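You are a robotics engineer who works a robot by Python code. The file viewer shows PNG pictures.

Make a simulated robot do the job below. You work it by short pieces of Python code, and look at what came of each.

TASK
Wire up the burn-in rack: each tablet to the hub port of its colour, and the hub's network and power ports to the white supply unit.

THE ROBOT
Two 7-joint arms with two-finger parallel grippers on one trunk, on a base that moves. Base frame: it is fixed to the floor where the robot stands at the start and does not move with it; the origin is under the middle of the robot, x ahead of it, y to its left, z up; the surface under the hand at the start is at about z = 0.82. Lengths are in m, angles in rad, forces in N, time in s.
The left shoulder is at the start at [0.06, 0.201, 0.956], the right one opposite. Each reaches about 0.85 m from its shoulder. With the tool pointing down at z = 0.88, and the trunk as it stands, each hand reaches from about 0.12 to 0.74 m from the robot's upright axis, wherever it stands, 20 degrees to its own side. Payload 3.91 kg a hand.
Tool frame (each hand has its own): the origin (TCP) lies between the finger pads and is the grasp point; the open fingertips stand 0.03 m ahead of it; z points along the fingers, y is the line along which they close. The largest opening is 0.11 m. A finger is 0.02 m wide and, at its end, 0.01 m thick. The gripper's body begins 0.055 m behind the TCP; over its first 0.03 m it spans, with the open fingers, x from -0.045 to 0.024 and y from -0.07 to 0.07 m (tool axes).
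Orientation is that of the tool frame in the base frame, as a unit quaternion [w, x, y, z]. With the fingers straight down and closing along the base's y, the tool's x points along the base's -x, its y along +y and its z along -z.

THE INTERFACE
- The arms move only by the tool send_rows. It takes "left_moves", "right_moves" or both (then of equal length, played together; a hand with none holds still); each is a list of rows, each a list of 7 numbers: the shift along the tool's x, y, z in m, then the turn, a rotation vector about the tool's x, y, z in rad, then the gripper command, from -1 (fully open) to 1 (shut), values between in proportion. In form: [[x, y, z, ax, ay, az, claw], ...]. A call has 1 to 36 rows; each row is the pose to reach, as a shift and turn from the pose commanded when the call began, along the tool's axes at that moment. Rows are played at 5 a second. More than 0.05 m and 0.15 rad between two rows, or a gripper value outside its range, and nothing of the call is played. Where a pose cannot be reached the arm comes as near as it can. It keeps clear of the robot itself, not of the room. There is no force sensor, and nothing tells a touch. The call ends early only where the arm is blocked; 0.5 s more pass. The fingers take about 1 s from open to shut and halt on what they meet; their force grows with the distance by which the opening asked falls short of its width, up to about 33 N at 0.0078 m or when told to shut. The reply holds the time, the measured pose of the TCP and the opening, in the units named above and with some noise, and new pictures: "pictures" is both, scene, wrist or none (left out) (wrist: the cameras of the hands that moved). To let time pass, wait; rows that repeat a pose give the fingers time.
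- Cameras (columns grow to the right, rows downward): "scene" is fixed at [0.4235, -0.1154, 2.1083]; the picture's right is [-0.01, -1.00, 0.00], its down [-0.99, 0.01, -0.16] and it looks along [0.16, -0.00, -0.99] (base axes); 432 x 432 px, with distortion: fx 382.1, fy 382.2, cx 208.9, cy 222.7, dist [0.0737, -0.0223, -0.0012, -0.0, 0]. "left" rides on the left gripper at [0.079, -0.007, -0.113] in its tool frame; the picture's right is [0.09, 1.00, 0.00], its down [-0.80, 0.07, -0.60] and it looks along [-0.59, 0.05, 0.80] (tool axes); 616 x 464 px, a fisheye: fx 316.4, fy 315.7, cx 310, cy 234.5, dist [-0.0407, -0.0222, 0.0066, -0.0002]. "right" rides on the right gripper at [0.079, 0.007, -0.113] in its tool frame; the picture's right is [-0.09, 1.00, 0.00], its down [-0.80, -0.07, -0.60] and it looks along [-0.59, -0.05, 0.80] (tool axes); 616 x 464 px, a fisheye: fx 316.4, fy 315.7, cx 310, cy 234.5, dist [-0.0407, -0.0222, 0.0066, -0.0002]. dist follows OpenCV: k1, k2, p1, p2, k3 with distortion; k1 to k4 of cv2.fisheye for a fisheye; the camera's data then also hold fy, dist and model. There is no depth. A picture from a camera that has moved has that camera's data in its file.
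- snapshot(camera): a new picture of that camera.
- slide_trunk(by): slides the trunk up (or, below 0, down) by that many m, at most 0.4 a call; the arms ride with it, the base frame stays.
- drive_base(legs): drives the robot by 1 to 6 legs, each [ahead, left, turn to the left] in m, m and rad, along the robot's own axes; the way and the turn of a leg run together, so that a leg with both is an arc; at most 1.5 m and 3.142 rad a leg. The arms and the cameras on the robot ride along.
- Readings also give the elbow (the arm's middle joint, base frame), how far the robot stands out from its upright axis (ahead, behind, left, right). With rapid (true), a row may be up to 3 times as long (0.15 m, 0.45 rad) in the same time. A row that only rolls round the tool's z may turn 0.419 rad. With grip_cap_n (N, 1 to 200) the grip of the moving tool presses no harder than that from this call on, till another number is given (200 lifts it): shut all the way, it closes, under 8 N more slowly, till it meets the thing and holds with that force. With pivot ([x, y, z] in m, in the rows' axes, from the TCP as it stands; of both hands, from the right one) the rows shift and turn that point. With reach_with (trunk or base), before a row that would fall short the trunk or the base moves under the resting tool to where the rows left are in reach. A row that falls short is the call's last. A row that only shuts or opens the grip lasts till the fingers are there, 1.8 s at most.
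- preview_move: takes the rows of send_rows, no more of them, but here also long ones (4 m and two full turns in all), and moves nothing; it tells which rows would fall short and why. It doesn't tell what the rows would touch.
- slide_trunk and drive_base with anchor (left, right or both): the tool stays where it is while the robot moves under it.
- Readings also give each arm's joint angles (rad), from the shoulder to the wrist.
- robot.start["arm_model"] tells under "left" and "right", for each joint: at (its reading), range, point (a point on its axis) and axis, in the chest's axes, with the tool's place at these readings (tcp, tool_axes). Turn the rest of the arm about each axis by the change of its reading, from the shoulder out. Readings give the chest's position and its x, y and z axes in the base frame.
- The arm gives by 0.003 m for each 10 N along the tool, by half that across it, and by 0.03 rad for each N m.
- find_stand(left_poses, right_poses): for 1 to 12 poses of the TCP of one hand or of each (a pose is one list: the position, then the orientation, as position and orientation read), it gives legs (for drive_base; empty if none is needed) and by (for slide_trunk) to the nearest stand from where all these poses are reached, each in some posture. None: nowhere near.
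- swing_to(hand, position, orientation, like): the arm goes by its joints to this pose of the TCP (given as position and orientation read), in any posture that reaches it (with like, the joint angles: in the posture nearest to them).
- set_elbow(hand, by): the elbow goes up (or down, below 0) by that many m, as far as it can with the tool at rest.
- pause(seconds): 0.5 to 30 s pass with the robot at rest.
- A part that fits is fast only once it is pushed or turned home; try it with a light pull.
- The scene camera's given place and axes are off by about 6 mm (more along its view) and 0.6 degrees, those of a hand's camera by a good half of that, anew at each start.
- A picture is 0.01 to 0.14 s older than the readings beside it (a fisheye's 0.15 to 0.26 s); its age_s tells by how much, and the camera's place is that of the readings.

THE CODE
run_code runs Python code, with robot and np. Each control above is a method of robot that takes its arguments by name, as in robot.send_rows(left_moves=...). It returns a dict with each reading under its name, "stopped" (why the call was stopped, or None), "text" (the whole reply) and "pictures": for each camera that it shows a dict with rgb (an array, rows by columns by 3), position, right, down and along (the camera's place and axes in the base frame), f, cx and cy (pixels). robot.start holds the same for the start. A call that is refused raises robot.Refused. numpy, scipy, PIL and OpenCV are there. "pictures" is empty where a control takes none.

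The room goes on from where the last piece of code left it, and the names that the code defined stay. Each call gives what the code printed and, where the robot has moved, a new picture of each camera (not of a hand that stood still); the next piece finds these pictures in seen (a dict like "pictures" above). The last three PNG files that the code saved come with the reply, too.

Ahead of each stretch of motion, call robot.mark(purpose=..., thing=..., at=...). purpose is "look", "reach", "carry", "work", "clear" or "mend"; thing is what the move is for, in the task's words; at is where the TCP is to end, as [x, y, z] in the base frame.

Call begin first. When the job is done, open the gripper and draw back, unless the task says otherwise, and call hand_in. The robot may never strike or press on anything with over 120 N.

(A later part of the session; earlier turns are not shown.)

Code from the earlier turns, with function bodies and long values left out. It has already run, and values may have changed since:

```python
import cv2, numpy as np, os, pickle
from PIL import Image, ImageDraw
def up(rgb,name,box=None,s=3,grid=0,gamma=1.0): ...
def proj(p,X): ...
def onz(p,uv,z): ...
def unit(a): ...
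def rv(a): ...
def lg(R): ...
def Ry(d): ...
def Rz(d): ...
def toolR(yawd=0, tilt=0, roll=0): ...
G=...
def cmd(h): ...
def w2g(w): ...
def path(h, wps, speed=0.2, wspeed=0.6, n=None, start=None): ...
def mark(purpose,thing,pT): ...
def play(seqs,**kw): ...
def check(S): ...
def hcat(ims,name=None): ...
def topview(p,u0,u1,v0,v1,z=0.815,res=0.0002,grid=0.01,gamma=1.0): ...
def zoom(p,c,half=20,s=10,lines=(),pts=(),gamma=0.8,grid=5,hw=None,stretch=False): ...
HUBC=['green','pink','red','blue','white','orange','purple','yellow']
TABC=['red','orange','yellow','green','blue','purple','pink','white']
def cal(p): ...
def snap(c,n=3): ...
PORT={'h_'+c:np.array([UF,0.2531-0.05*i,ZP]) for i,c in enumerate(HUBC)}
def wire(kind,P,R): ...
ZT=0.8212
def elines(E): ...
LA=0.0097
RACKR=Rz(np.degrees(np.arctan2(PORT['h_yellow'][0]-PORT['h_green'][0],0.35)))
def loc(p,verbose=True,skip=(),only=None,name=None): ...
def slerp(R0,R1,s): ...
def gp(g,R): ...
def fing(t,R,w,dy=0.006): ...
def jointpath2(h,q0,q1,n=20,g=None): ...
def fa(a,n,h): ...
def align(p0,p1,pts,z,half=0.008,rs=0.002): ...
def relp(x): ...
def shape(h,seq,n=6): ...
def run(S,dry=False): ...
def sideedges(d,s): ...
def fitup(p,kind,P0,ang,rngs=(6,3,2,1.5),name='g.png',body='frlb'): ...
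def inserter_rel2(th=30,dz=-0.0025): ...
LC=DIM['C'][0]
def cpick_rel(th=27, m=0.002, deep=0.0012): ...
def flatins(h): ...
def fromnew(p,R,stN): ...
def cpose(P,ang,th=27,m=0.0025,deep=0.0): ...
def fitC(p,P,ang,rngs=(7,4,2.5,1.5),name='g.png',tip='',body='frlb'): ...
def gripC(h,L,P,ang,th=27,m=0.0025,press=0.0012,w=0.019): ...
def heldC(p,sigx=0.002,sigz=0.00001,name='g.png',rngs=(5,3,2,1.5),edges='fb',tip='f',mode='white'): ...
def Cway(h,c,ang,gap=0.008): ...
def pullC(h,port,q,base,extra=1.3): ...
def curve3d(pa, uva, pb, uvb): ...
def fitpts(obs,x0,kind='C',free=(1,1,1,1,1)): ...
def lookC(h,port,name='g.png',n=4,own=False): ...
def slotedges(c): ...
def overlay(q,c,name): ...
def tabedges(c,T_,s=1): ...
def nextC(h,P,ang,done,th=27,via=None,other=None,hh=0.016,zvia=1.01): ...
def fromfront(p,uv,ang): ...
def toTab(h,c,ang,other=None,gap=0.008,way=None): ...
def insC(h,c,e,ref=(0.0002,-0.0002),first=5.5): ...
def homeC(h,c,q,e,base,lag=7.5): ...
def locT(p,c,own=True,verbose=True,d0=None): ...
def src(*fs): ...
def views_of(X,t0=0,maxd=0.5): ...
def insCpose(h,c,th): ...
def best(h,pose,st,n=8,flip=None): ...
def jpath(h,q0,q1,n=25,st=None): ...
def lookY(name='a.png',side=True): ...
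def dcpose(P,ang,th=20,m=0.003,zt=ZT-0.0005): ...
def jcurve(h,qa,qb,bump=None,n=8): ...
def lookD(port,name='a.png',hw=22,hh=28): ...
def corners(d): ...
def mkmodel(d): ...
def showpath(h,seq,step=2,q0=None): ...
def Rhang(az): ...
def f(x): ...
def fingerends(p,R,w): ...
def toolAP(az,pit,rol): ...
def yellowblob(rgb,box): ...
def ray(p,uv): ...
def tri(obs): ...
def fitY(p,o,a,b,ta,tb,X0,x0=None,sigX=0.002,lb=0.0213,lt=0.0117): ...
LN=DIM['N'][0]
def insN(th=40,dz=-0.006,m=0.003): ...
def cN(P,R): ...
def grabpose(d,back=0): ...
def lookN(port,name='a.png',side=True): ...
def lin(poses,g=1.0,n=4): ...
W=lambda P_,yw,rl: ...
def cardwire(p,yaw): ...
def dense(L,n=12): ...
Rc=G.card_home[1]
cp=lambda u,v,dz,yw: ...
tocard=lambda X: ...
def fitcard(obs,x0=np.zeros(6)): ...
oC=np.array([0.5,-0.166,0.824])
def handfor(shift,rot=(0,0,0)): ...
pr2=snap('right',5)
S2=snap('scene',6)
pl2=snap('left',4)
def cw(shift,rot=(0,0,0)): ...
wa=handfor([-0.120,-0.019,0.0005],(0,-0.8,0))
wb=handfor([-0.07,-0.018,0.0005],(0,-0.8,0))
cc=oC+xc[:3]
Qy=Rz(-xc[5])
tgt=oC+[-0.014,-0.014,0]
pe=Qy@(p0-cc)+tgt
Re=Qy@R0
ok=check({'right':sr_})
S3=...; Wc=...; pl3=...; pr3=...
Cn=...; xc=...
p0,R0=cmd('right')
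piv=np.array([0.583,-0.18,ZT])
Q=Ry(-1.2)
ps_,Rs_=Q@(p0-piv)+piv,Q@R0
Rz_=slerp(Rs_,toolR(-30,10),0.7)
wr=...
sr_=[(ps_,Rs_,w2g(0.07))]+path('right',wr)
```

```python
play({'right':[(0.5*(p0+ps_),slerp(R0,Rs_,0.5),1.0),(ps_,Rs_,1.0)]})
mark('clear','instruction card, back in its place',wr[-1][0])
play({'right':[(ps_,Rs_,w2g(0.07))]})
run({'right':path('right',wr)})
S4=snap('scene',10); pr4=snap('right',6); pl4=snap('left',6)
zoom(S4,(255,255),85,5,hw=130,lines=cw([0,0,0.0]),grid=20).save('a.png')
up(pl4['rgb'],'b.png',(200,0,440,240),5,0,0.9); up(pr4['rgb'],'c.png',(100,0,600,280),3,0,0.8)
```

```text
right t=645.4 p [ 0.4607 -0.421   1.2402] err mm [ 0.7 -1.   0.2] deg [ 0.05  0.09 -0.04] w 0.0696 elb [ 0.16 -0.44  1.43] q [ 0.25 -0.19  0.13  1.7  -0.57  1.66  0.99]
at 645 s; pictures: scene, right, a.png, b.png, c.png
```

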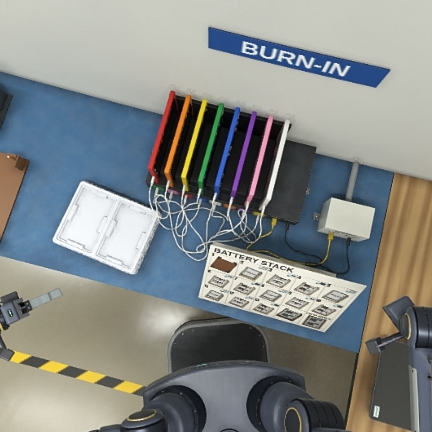

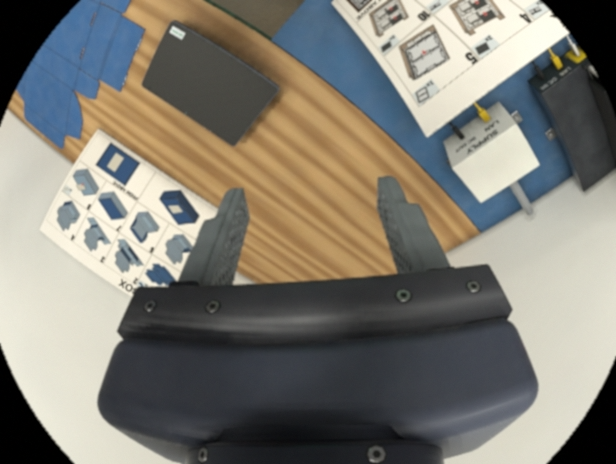

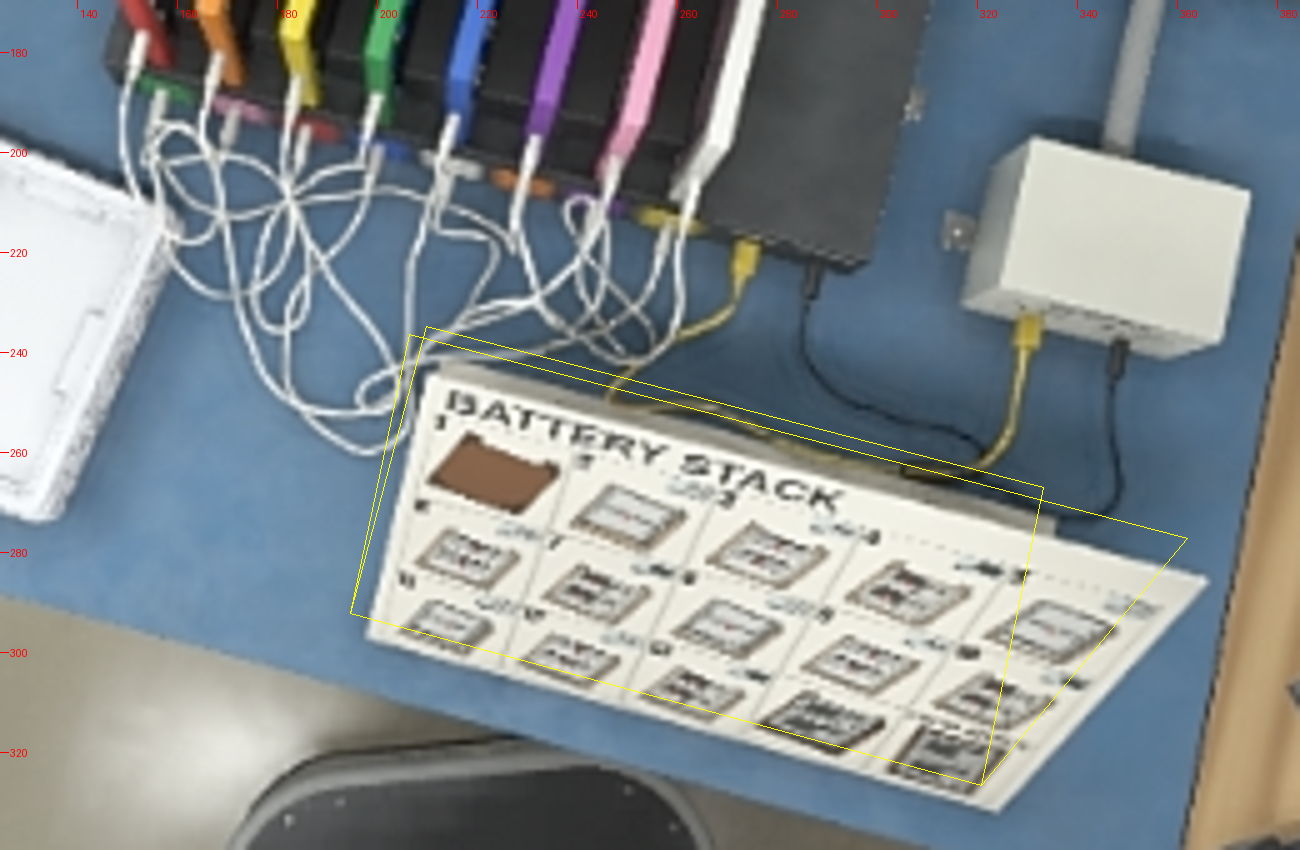

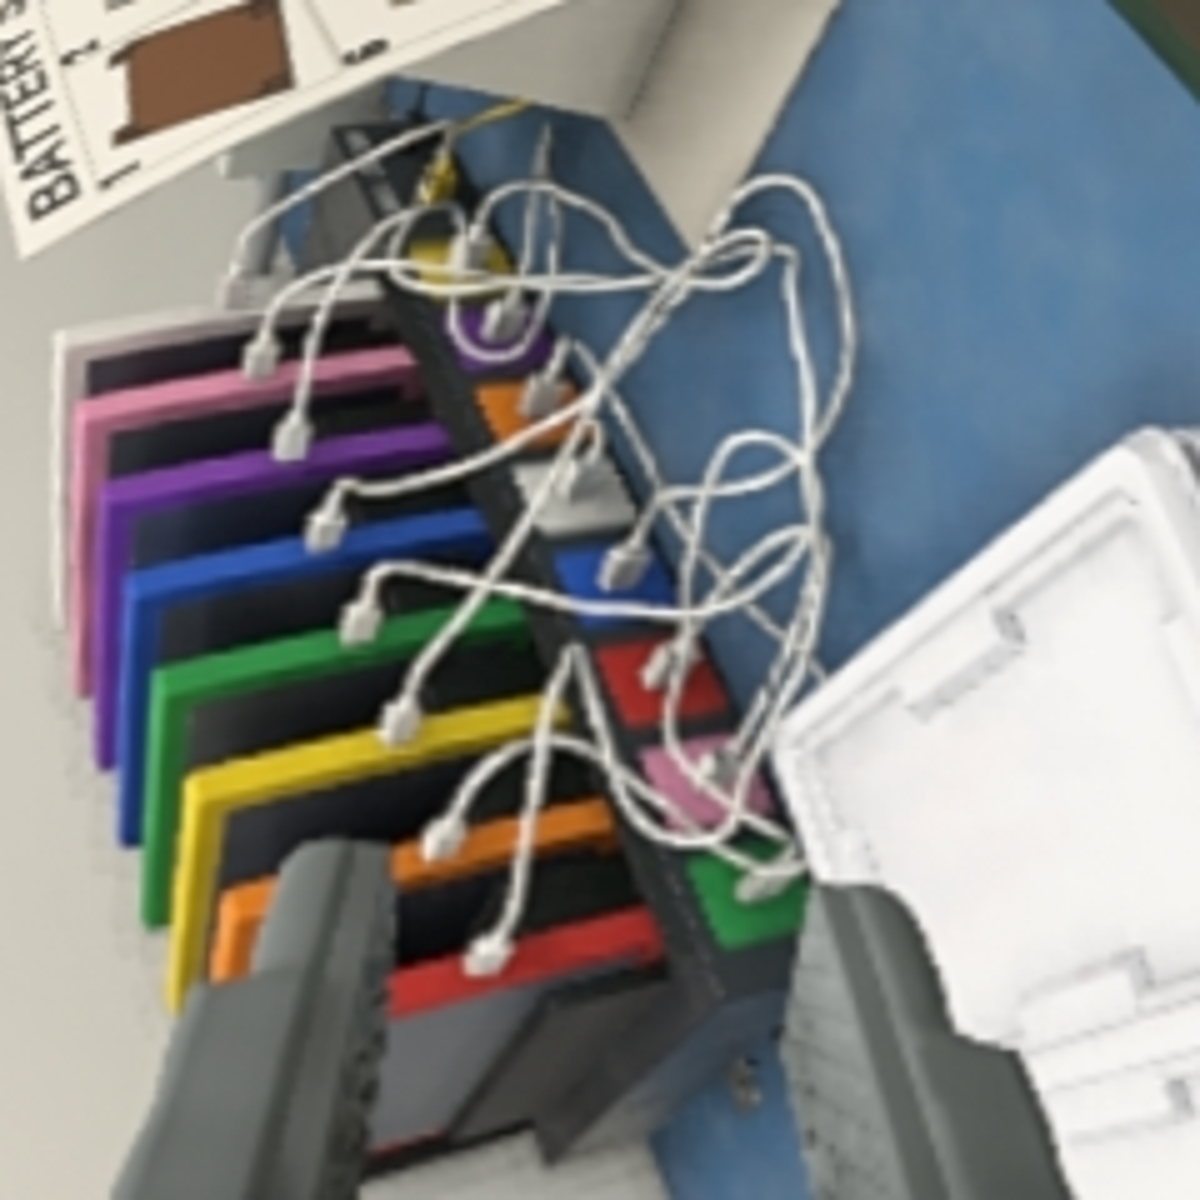

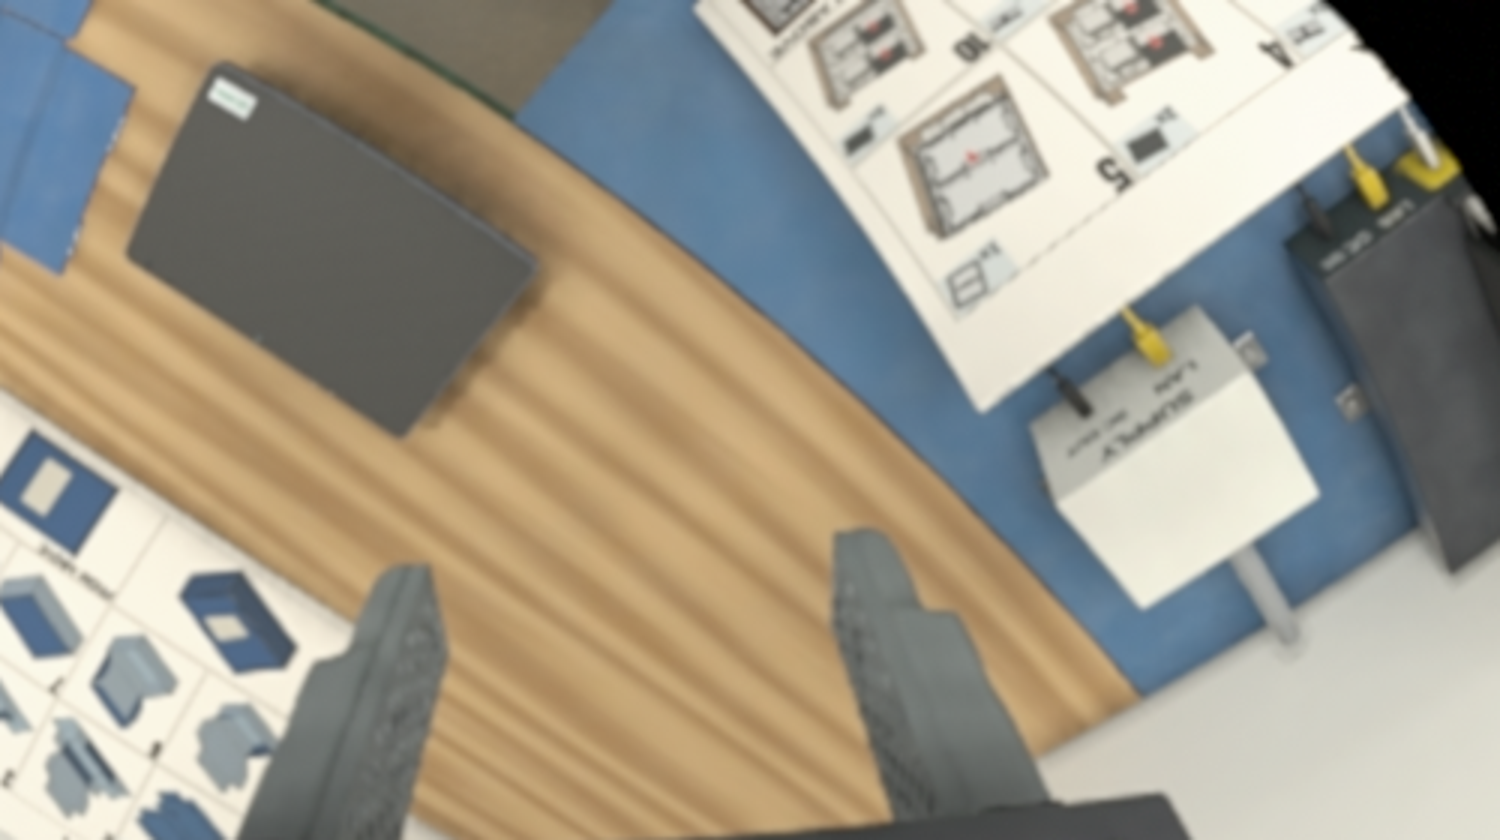

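```python
Cn,xc=fitcard([(S4,'TL',(209.3,244.7)),(S4,'FL',(197.5,297)),(S4,'FR',(324.3,332)),(S4,'TR',(366,285.5)),(S4,'RR',(335.5,273.5)),(pr4,'TR',(427,137))],np.r_[-0.015,0,0,0,0,0])
print('BLUE BOX front-left corner before',onz(cal(G.pics[354]),[(123,16)],ZT+0.003),onz(cal(G.pics[352]),[(135,124)],ZT+0.003),'now',onz(pr4,[(100,130)],ZT+0.003))
ql=loc(pl4); ims=[]
for c in TABC:
    Pp=PORT['t_'+c]+[LC,0,0]; ims.append(zoom(ql,proj(ql,Pp-[0.015,0,0])[0],12,10,hw=9,lines=wire('C',Pp,RACKR)[6:8],grid=0,gamma=0.9))
a_=hcat(ims); ims=[]
for c in HUBC:
    Pp=PORT['h_'+c]+[LA,0,0]; ims.append(zoom(ql,proj(ql,Pp-[0.02,0,0])[0],12,10,hw=9,lines=wire('A',Pp,RACKR)[6:8],grid=0,gamma=0.9))
b_=hcat(ims); o=Image.new('RGB',(a_.width,a_.height*2+4)); o.paste(a_,(0,0)); o.paste(b_,(0,a_.height+4)); o.save('a.png')
qr=loc(pr4); ims=[]
for k_,m_,d_ in (('lans','N',LN),('lanh','N',LN),('dcout','dc',0.0085),('dcin','dc',0.0085)):
    Pp=PORT[k_]+[d_,0,0]; ims.append(zoom(qr,proj(qr,Pp-[0.02,0,0])[0],14,12,hw=13,lines=wire(m_,Pp,RACKR)[6:8] if m_=='N' else wire(m_,Pp,RACKR)[1:],grid=0,gamma=0.7))
hcat(ims,'b.png'); print(G.r['left_grip_width'],G.r['right_grip_width'])
```

```text
shift mm [-15.  -12.7   4.1] deg [ 0.5 -0.8  0.1] res [ 0.7 -0.4 -0.4  0.8 -0.4  0.3  0.9  0.2  0.9 -1.1  0.7 -1.2]
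BLUE BOX front-left corner before [[ 0.0823 -0.9411  0.8242]] [[ 0.5107 -0.9348  0.8242]] now [[ 0.0943 -0.9382  0.8242]]
loc 371 left tool-cmd [ 0.06 -1.14 -0.14] [ 0.08 -0.19 -0.15] {} edges 0 med 0.00
loc 370 right tool-cmd [ 0.23 -1.16  0.29] [ 0.01  0.07 -0.01] {} edges 0 med 0.00
0.0395 0.0696
at 645 s; pictures: a.png, b.png
```

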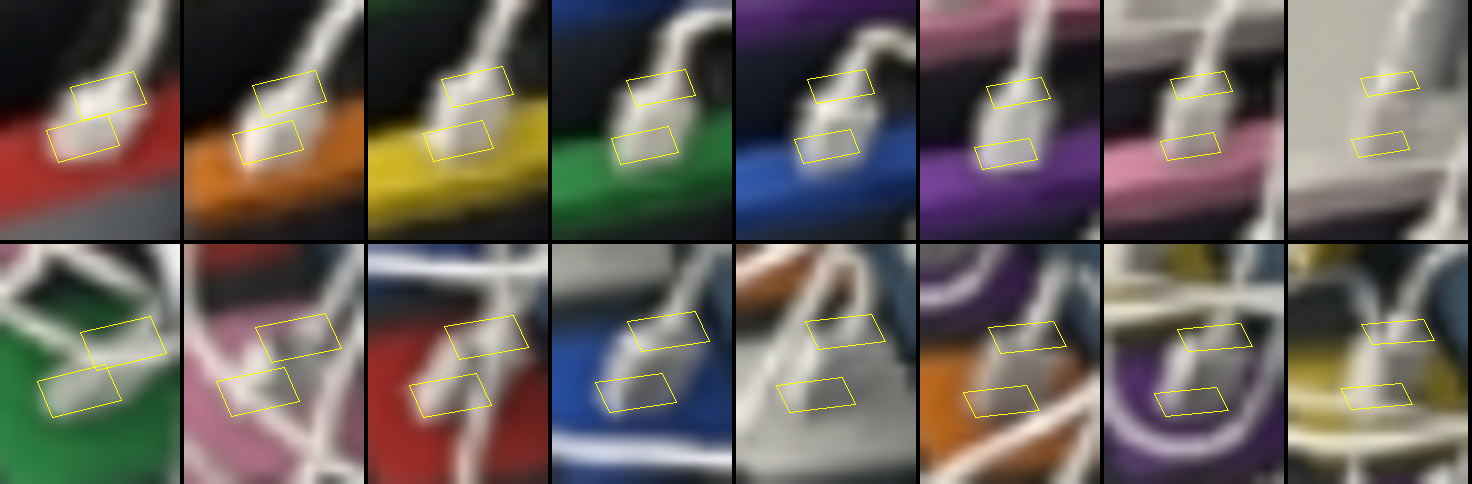

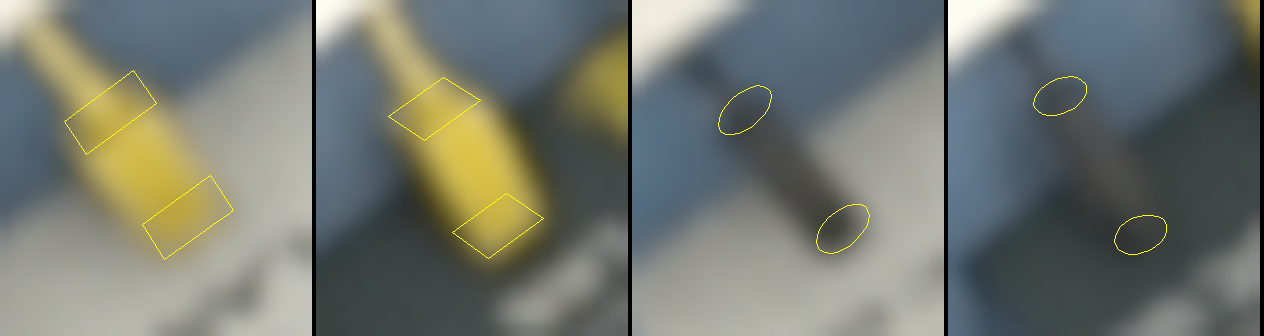

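```python
A_=cal(G.pics[354]); B_=cal(G.pics[370])
a1=topview(A_,0.62,0.0,-0.85,-1.15,z=ZT+0.003,res=0.0007,grid=0.05); a2=topview(B_,0.62,0.0,-0.85,-1.15,z=ZT+0.003,res=0.0007,grid=0.05); a3=topview(cal(G.pics[352]),0.62,0.0,-0.85,-1.15,z=ZT+0.003,res=0.0007,grid=0.05)
hcat([a3,a1,a2],'a.png')
```

```text
at 645 s; pictures: a.png
```

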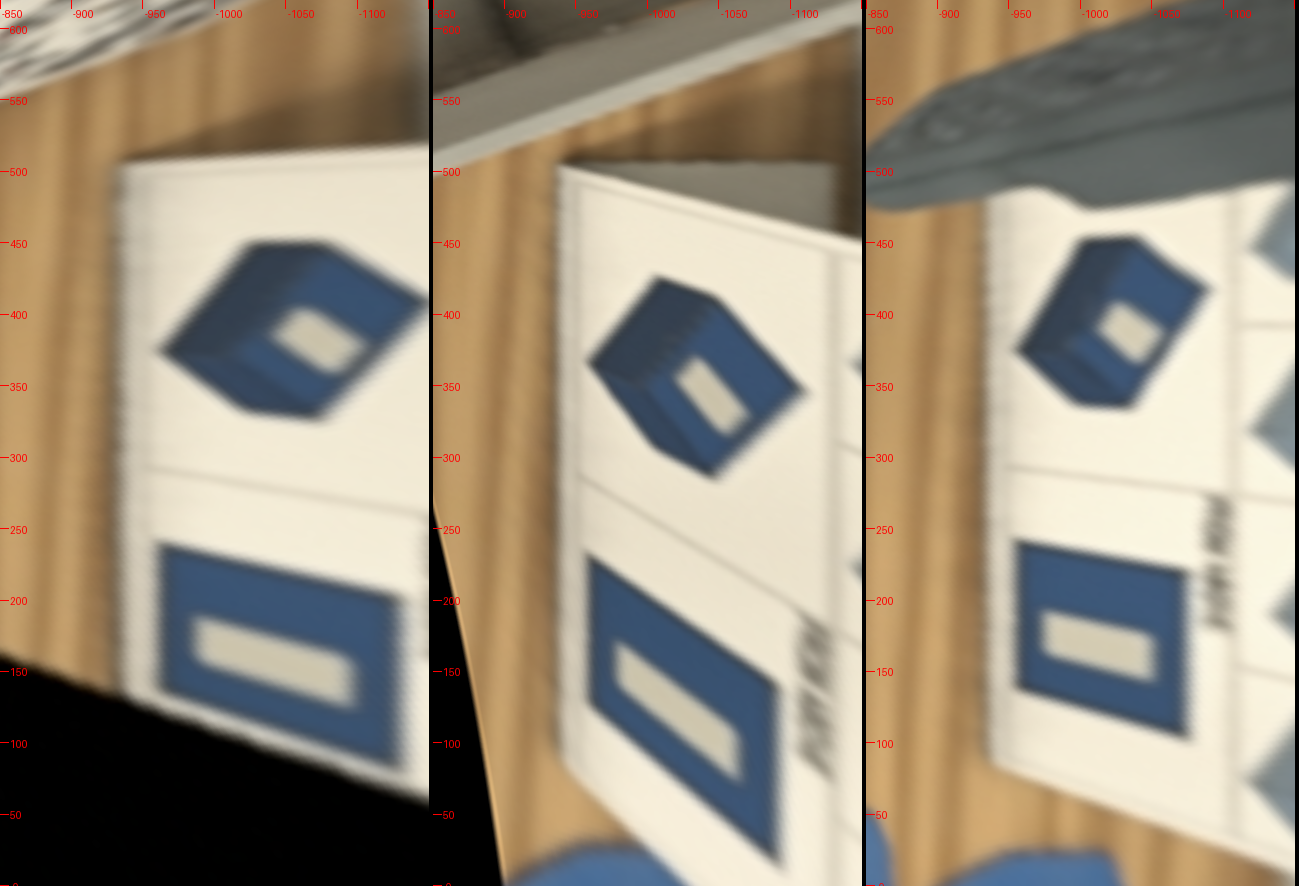

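```python
mark('clear','both hands, job finished',cmd('right')[0])
play({k:[(*cmd(k),-1.0)] for k in ('left','right')})
print(G.r['left_grip_width'],G.r['right_grip_width'])
```

```text
0.11 0.1095
at 647 s; pictures: scene, right, left
```

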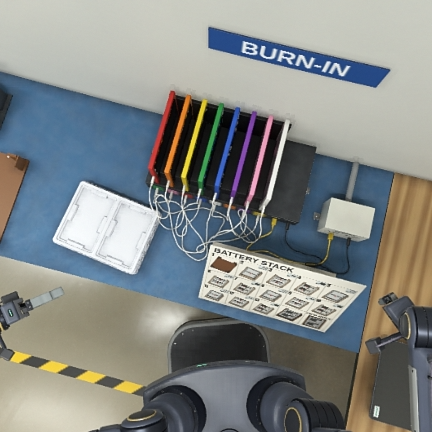

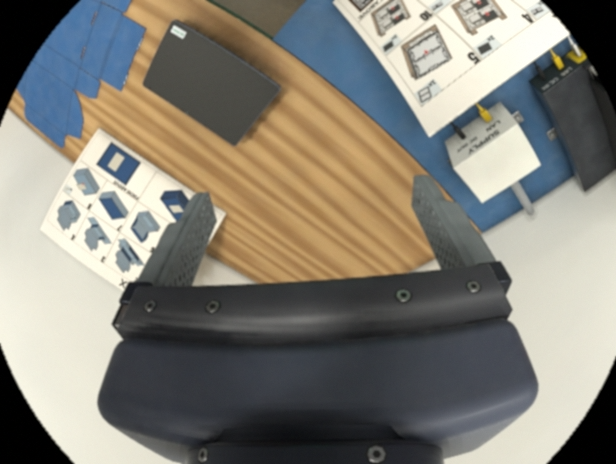

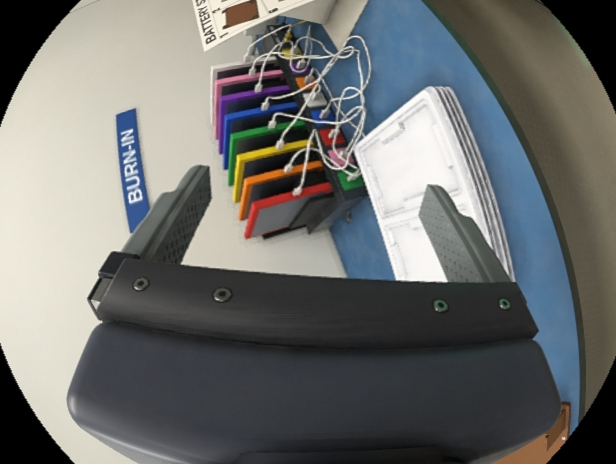

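Request:
hand_in()

```text
Handed in.
```

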